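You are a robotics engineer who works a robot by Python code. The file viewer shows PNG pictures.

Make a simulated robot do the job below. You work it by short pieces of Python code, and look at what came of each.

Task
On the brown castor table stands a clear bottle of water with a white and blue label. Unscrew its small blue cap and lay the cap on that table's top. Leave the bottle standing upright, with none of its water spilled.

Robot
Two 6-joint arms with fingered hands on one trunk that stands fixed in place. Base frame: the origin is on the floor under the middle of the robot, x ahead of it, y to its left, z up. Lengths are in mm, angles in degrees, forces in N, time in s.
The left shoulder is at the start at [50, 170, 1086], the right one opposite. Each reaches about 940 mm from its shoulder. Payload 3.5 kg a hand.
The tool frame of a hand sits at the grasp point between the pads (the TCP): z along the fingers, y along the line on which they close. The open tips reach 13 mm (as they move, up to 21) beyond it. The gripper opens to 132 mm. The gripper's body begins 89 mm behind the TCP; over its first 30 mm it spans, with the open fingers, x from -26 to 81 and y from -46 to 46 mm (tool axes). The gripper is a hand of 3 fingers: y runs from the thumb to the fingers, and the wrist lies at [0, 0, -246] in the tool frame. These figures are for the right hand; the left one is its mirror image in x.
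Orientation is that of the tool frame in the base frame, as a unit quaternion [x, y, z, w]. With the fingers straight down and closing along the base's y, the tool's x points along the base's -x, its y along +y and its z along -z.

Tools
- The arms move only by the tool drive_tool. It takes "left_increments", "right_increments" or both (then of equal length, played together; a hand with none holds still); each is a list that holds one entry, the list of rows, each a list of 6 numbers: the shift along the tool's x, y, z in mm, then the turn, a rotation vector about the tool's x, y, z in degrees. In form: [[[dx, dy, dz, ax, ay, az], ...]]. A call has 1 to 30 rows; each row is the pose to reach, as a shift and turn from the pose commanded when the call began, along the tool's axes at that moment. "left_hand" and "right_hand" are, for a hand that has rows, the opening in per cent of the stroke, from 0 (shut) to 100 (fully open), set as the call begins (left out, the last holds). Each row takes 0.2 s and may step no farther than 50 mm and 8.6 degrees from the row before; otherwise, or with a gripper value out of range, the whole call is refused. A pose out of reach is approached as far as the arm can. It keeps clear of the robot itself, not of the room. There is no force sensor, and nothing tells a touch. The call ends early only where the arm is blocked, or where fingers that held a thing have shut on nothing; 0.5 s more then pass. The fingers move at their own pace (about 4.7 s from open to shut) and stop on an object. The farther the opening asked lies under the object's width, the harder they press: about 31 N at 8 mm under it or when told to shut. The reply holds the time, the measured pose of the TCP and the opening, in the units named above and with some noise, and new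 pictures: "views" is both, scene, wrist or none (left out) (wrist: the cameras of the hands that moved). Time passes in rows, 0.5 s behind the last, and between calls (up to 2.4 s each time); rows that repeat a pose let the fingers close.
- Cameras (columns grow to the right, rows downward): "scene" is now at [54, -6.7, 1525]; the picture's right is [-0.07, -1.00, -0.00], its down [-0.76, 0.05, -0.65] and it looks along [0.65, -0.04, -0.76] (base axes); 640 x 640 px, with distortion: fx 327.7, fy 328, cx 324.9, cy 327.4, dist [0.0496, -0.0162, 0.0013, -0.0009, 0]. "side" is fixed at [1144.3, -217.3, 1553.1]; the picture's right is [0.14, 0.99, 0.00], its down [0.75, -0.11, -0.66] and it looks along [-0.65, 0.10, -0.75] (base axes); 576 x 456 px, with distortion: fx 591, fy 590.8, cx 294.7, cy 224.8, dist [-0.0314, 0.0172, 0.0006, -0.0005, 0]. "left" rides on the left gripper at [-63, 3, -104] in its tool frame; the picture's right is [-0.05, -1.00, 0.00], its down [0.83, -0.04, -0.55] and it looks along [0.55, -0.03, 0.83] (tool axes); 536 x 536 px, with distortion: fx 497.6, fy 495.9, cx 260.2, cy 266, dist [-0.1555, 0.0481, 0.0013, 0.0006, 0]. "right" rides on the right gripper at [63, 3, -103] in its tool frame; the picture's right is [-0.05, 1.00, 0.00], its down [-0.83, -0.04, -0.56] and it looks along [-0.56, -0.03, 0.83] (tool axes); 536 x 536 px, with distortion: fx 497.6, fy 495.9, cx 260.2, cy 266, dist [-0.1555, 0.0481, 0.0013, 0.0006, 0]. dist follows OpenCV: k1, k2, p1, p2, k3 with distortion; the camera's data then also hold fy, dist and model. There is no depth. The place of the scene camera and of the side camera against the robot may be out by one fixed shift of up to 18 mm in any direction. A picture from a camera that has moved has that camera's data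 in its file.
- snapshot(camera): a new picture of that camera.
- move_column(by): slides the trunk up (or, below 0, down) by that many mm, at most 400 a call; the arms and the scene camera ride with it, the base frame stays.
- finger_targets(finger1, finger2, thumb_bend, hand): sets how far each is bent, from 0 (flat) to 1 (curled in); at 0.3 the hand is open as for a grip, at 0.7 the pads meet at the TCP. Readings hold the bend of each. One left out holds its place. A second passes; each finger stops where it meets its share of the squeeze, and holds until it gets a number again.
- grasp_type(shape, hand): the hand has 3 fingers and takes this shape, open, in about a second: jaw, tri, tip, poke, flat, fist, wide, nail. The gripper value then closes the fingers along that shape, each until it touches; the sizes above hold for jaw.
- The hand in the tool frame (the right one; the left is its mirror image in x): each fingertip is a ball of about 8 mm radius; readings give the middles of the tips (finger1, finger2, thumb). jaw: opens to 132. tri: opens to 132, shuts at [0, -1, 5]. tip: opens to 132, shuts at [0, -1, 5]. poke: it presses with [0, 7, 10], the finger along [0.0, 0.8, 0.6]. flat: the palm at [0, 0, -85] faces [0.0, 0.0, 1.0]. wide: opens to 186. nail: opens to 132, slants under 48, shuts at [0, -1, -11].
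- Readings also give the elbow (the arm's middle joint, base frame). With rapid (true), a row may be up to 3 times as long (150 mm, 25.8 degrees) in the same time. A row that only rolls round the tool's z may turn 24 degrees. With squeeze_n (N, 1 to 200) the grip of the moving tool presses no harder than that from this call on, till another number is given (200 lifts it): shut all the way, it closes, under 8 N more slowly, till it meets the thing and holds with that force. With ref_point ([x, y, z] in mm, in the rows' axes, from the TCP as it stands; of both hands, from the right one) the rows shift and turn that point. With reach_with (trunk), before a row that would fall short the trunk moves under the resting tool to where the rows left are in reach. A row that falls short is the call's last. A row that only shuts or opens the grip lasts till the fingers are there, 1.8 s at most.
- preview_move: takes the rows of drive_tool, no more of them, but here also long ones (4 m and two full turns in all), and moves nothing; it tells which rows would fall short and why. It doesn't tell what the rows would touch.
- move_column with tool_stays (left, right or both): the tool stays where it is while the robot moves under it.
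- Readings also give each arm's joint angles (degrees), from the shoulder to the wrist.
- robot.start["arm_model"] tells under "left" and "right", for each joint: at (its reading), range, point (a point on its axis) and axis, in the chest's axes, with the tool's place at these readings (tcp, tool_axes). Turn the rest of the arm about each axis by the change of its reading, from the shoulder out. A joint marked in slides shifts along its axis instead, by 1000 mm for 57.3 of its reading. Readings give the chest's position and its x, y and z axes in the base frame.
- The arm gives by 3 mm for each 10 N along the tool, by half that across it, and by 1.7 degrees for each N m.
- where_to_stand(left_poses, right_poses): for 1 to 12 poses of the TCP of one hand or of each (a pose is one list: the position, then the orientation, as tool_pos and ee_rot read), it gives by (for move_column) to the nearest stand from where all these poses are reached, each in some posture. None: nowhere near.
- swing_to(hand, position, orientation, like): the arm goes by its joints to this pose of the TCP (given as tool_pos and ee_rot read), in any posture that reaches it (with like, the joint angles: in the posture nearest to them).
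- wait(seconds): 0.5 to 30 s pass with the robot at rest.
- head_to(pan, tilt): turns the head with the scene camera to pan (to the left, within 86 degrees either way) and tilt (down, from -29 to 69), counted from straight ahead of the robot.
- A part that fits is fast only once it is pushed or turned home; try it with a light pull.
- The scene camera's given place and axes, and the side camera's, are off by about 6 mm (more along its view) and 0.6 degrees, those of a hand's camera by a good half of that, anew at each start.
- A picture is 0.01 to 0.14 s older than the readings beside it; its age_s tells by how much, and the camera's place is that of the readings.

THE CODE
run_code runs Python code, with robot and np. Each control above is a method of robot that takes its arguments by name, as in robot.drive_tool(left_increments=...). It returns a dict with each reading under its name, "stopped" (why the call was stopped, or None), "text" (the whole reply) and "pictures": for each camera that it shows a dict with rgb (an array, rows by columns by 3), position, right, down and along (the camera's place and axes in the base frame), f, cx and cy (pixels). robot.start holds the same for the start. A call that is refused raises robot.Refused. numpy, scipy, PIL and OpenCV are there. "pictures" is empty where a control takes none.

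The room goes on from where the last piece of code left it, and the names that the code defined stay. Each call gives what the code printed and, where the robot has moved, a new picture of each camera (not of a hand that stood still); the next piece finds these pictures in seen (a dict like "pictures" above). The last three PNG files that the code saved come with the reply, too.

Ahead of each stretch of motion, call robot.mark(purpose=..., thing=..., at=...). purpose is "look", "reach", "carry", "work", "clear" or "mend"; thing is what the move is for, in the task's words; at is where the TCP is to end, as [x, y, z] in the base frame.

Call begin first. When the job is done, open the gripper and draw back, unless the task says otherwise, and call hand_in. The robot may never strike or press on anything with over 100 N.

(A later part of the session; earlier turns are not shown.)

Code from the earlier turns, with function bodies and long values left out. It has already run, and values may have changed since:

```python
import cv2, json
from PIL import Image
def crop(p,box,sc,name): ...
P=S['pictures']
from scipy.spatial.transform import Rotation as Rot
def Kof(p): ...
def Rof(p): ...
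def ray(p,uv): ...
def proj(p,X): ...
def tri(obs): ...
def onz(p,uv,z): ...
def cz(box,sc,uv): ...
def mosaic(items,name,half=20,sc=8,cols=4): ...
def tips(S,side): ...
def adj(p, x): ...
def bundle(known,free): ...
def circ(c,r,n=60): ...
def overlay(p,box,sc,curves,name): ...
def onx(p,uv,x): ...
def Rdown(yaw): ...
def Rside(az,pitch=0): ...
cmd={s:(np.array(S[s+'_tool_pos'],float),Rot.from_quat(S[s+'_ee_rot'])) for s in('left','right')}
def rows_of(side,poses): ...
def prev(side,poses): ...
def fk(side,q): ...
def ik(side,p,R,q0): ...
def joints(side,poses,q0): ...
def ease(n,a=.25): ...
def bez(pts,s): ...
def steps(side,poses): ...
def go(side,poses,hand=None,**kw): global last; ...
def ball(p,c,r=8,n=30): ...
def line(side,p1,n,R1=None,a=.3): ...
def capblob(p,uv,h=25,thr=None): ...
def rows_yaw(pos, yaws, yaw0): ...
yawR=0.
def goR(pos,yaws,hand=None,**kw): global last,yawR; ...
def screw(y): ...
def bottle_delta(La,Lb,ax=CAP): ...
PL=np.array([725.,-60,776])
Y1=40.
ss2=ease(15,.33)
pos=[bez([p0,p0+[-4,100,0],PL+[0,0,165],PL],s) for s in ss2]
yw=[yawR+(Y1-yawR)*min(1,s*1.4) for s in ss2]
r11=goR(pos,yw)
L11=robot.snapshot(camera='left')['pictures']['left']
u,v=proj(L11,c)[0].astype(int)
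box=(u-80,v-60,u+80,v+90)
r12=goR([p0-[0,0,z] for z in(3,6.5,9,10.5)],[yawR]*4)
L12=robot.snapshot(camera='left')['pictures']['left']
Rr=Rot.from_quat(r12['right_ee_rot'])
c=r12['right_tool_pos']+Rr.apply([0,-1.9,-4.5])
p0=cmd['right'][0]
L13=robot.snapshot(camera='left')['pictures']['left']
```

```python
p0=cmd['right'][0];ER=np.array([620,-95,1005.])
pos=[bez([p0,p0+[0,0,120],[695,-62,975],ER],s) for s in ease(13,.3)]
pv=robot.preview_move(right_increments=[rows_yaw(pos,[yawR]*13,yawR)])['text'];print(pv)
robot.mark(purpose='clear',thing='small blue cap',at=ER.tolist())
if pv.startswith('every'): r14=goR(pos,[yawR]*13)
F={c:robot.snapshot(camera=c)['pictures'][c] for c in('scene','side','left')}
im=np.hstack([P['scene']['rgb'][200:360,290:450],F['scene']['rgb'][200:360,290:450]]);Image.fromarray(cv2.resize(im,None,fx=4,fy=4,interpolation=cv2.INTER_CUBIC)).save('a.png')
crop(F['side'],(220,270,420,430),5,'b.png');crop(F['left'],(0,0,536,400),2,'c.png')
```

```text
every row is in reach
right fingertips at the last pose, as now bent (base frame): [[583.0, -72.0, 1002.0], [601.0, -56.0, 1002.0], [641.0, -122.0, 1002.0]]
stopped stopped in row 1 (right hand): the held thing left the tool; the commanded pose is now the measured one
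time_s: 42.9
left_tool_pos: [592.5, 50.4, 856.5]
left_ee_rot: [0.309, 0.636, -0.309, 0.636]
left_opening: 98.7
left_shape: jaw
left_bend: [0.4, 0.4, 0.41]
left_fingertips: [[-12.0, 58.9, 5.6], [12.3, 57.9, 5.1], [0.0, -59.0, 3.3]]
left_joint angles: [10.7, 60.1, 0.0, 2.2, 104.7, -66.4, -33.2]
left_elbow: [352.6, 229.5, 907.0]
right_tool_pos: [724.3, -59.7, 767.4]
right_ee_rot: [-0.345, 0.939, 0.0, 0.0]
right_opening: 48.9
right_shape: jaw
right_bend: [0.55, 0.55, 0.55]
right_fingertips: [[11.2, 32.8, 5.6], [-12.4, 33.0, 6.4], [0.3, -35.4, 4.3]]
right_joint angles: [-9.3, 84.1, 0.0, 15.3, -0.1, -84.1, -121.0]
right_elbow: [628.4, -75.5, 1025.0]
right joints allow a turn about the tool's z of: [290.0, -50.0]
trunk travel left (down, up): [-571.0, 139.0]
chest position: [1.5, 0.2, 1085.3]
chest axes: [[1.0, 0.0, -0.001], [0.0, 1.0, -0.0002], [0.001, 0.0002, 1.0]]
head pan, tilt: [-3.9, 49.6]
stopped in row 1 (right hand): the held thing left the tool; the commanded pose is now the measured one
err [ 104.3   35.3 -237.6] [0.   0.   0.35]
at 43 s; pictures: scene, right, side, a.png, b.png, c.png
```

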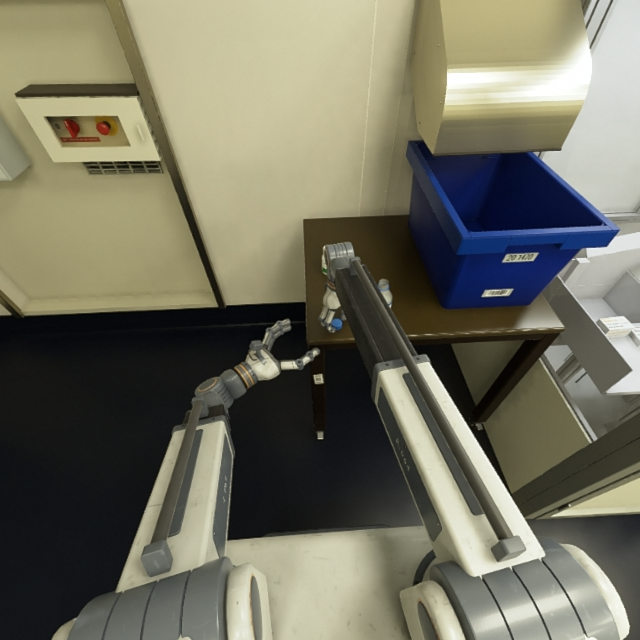

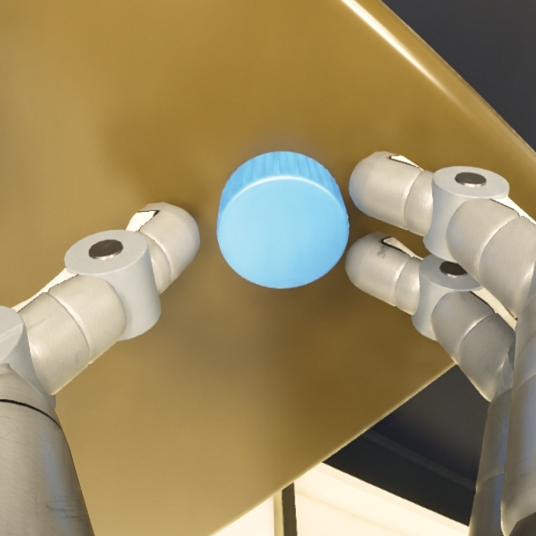

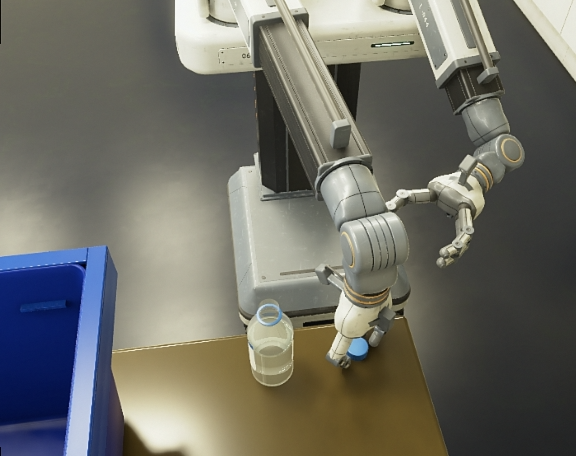

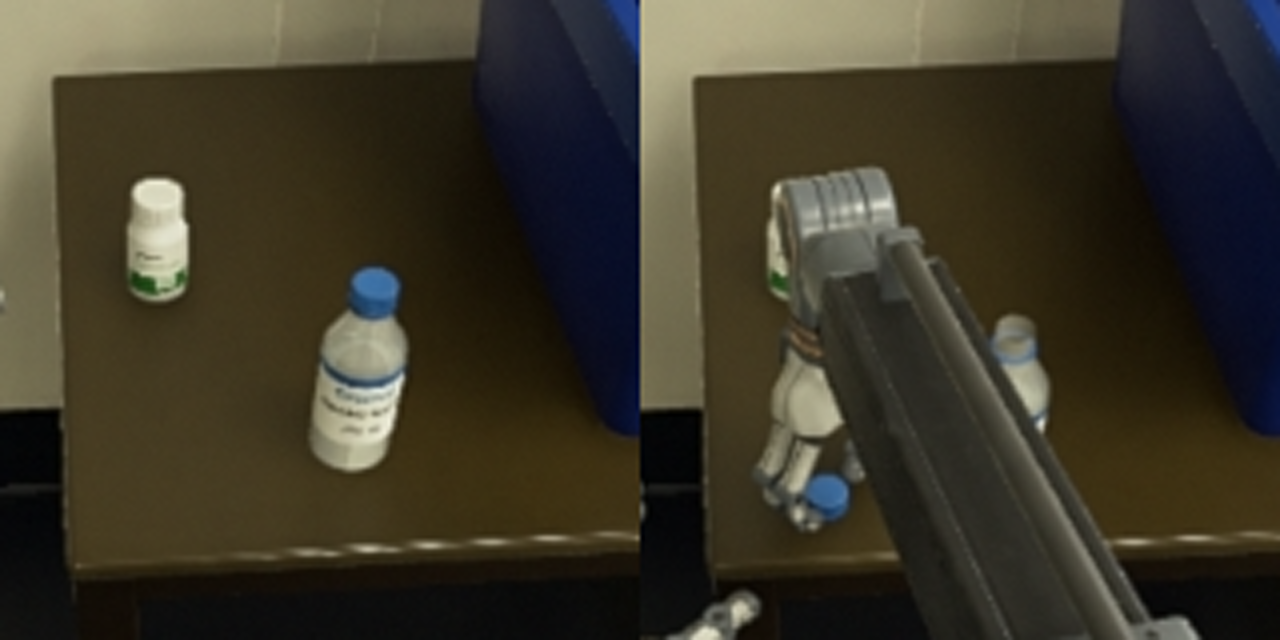

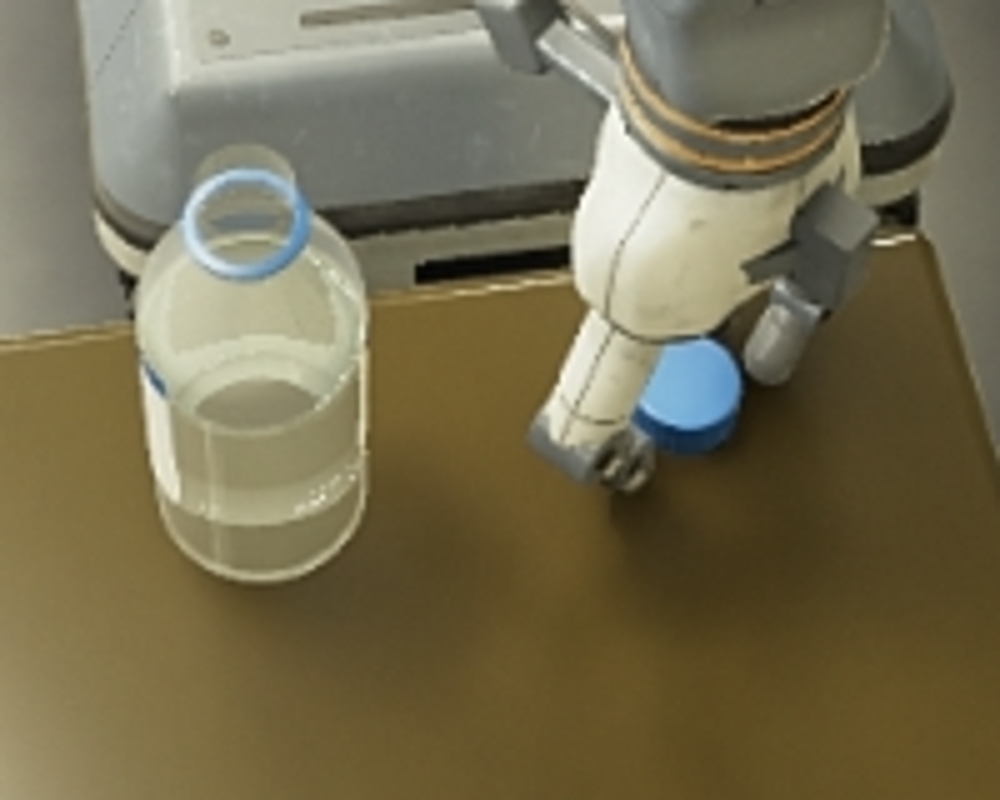

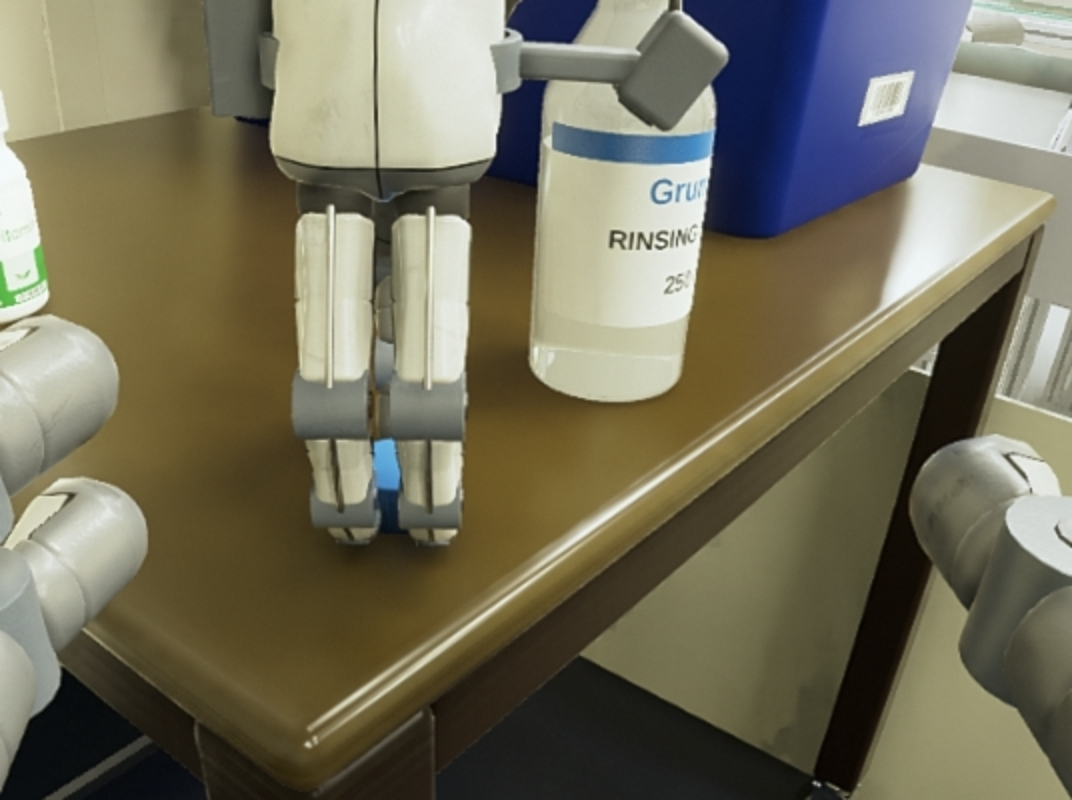

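```python
cmd['right']=(np.array(last['right_tool_pos'],float),Rot.from_quat(last['right_ee_rot']))
p0=cmd['right'][0]
pos=[bez([p0,p0+[0,0,120],[695,-62,975],ER],s) for s in ease(13,.3)]
robot.mark(purpose='clear',thing='small blue cap',at=ER.tolist())
r14=goR(pos,[yawR]*13,hand=48)
F={c:robot.snapshot(camera=c)['pictures'][c] for c in('scene','side','left')}
im=np.hstack([P['scene']['rgb'][200:360,290:450],F['scene']['rgb'][200:360,290:450]]);Image.fromarray(cv2.resize(im,None,fx=4,fy=4,interpolation=cv2.INTER_CUBIC)).save('a.png')
crop(F['side'],(220,270,420,430),5,'b.png');crop(F['left'],(0,0,536,400),2,'c.png')
```

```text
stopped None
time_s: 46.3
left_tool_pos: [592.4, 50.3, 856.5]
left_ee_rot: [0.309, 0.635, -0.309, 0.637]
left_opening: 98.7
left_shape: jaw
left_bend: [0.4, 0.4, 0.41]
left_fingertips: [[-12.0, 58.9, 5.6], [12.3, 57.9, 5.1], [0.0, -59.0, 3.3]]
left_joint angles: [10.7, 60.1, 0.0, 2.2, 104.7, -66.4, -33.2]
left_elbow: [352.9, 226.2, 908.6]
right_tool_pos: [620.0, -94.6, 1005.6]
right_ee_rot: [-0.34, 0.94, 0.0, -0.001]
right_opening: 63.3
right_shape: jaw
right_bend: [0.51, 0.51, 0.51]
right_fingertips: [[12.3, 39.1, 6.2], [-11.7, 39.4, 5.7], [-0.5, -41.1, 5.4]]
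right_joint angles: [-7.5, 106.2, 0.0, 10.2, -0.1, -106.3, -122.3]
right_elbow: [525.4, -108.8, 1227.3]
right joints allow a turn about the tool's z of: [290.0, -50.0]
trunk travel left (down, up): [-571.0, 139.0]
chest position: [1.4, 0.2, 1085.3]
chest axes: [[1.0, 0.0, -0.0009], [0.0, 1.0, -0.0001], [0.0009, 0.0001, 1.0]]
head pan, tilt: [-3.9, 49.6]
err [0.  0.4 0.6] [-0.04  0.11 -0.23]
at 46 s; pictures: scene, right, side, a.png, b.png, c.png
```

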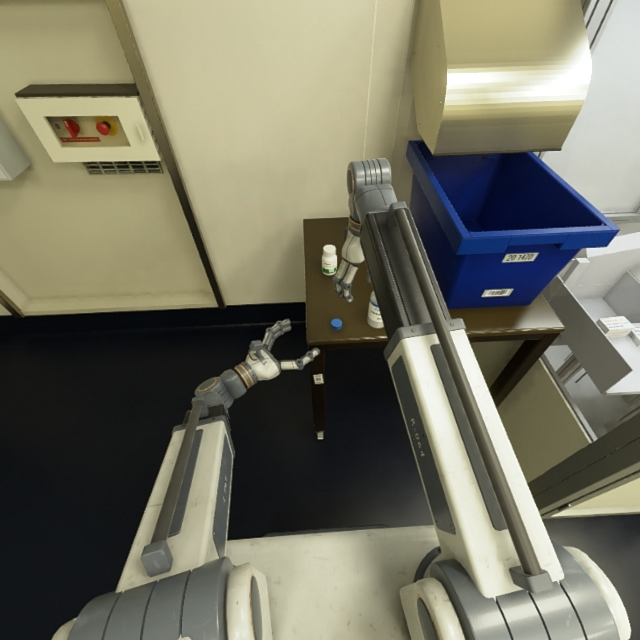

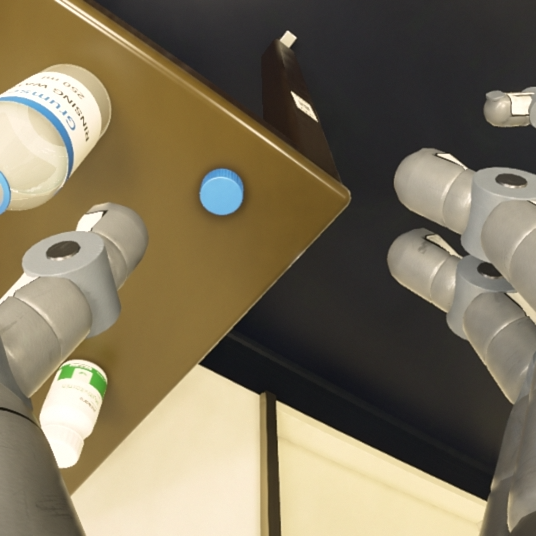

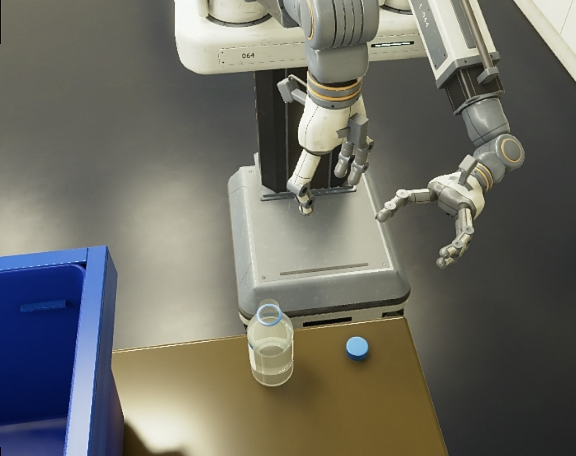

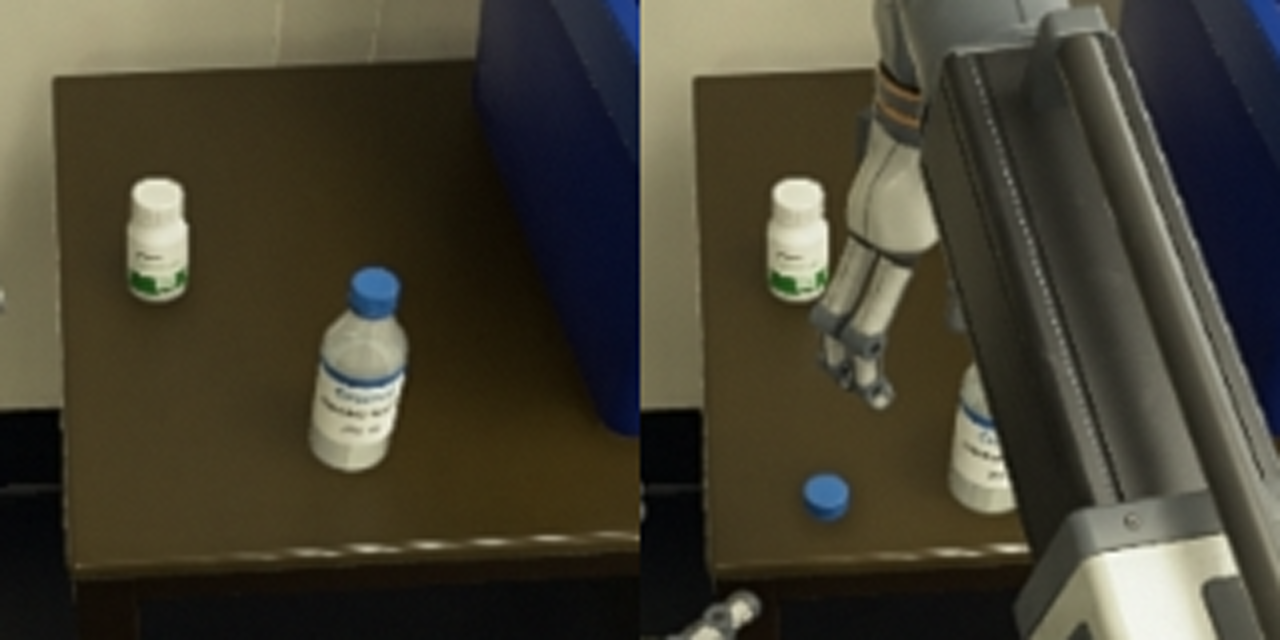

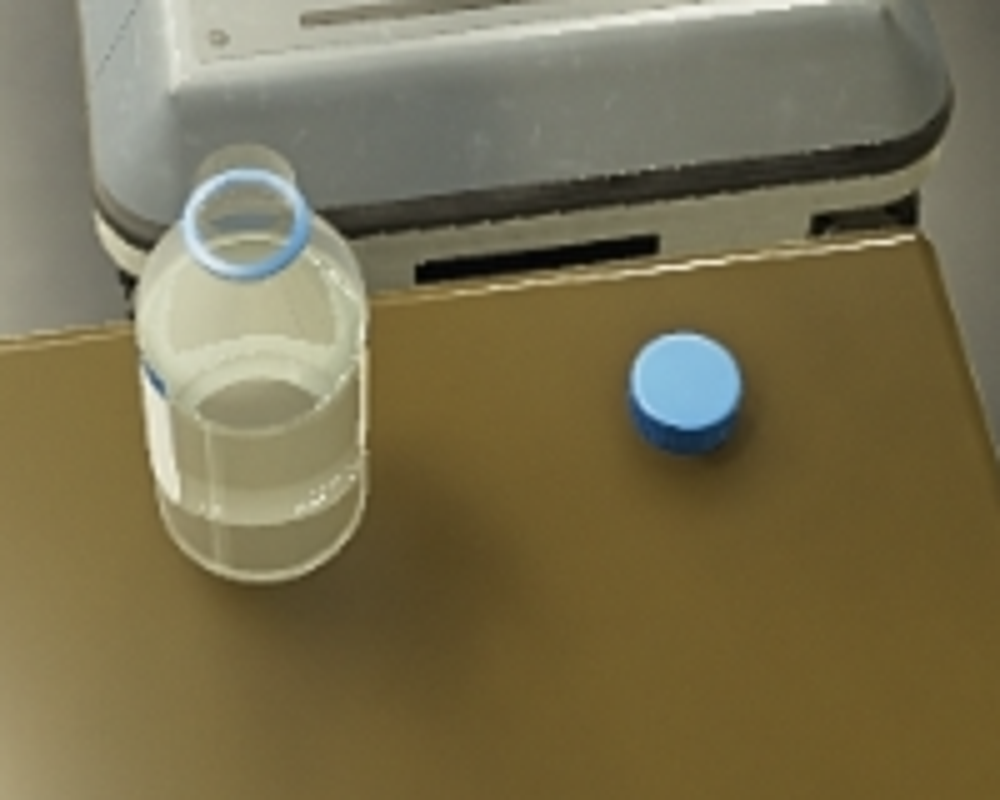

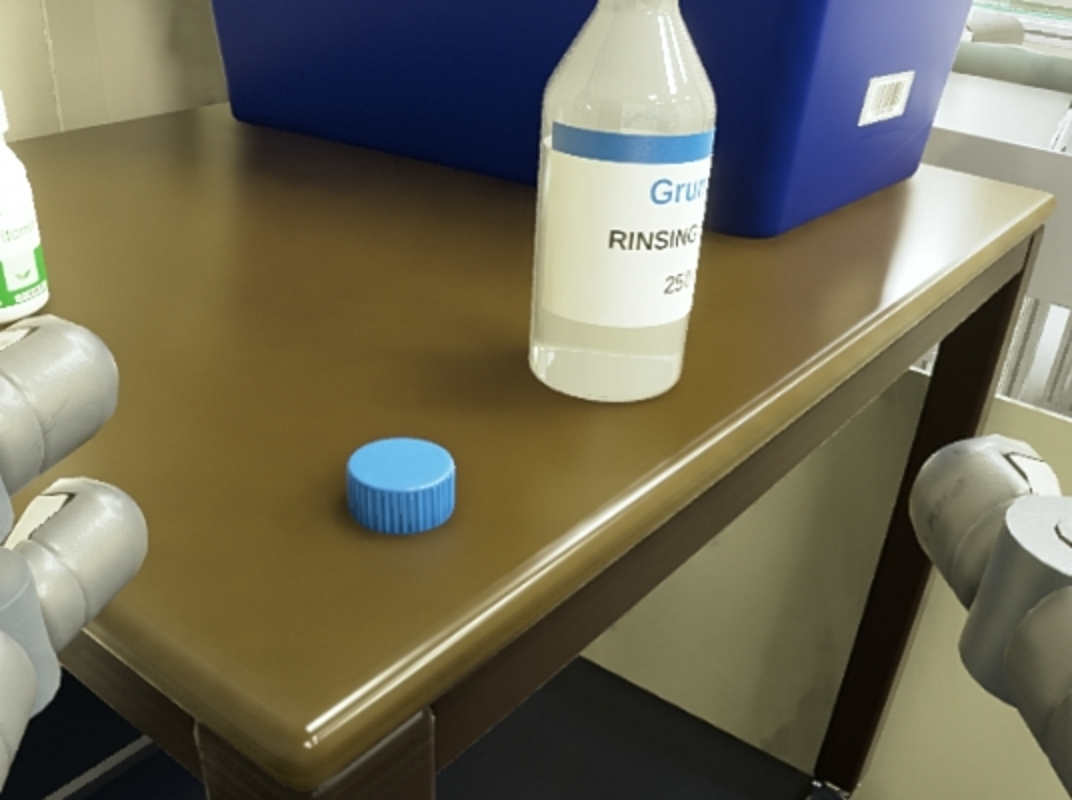

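Request:
hand_in()

```text
Handed in.
```

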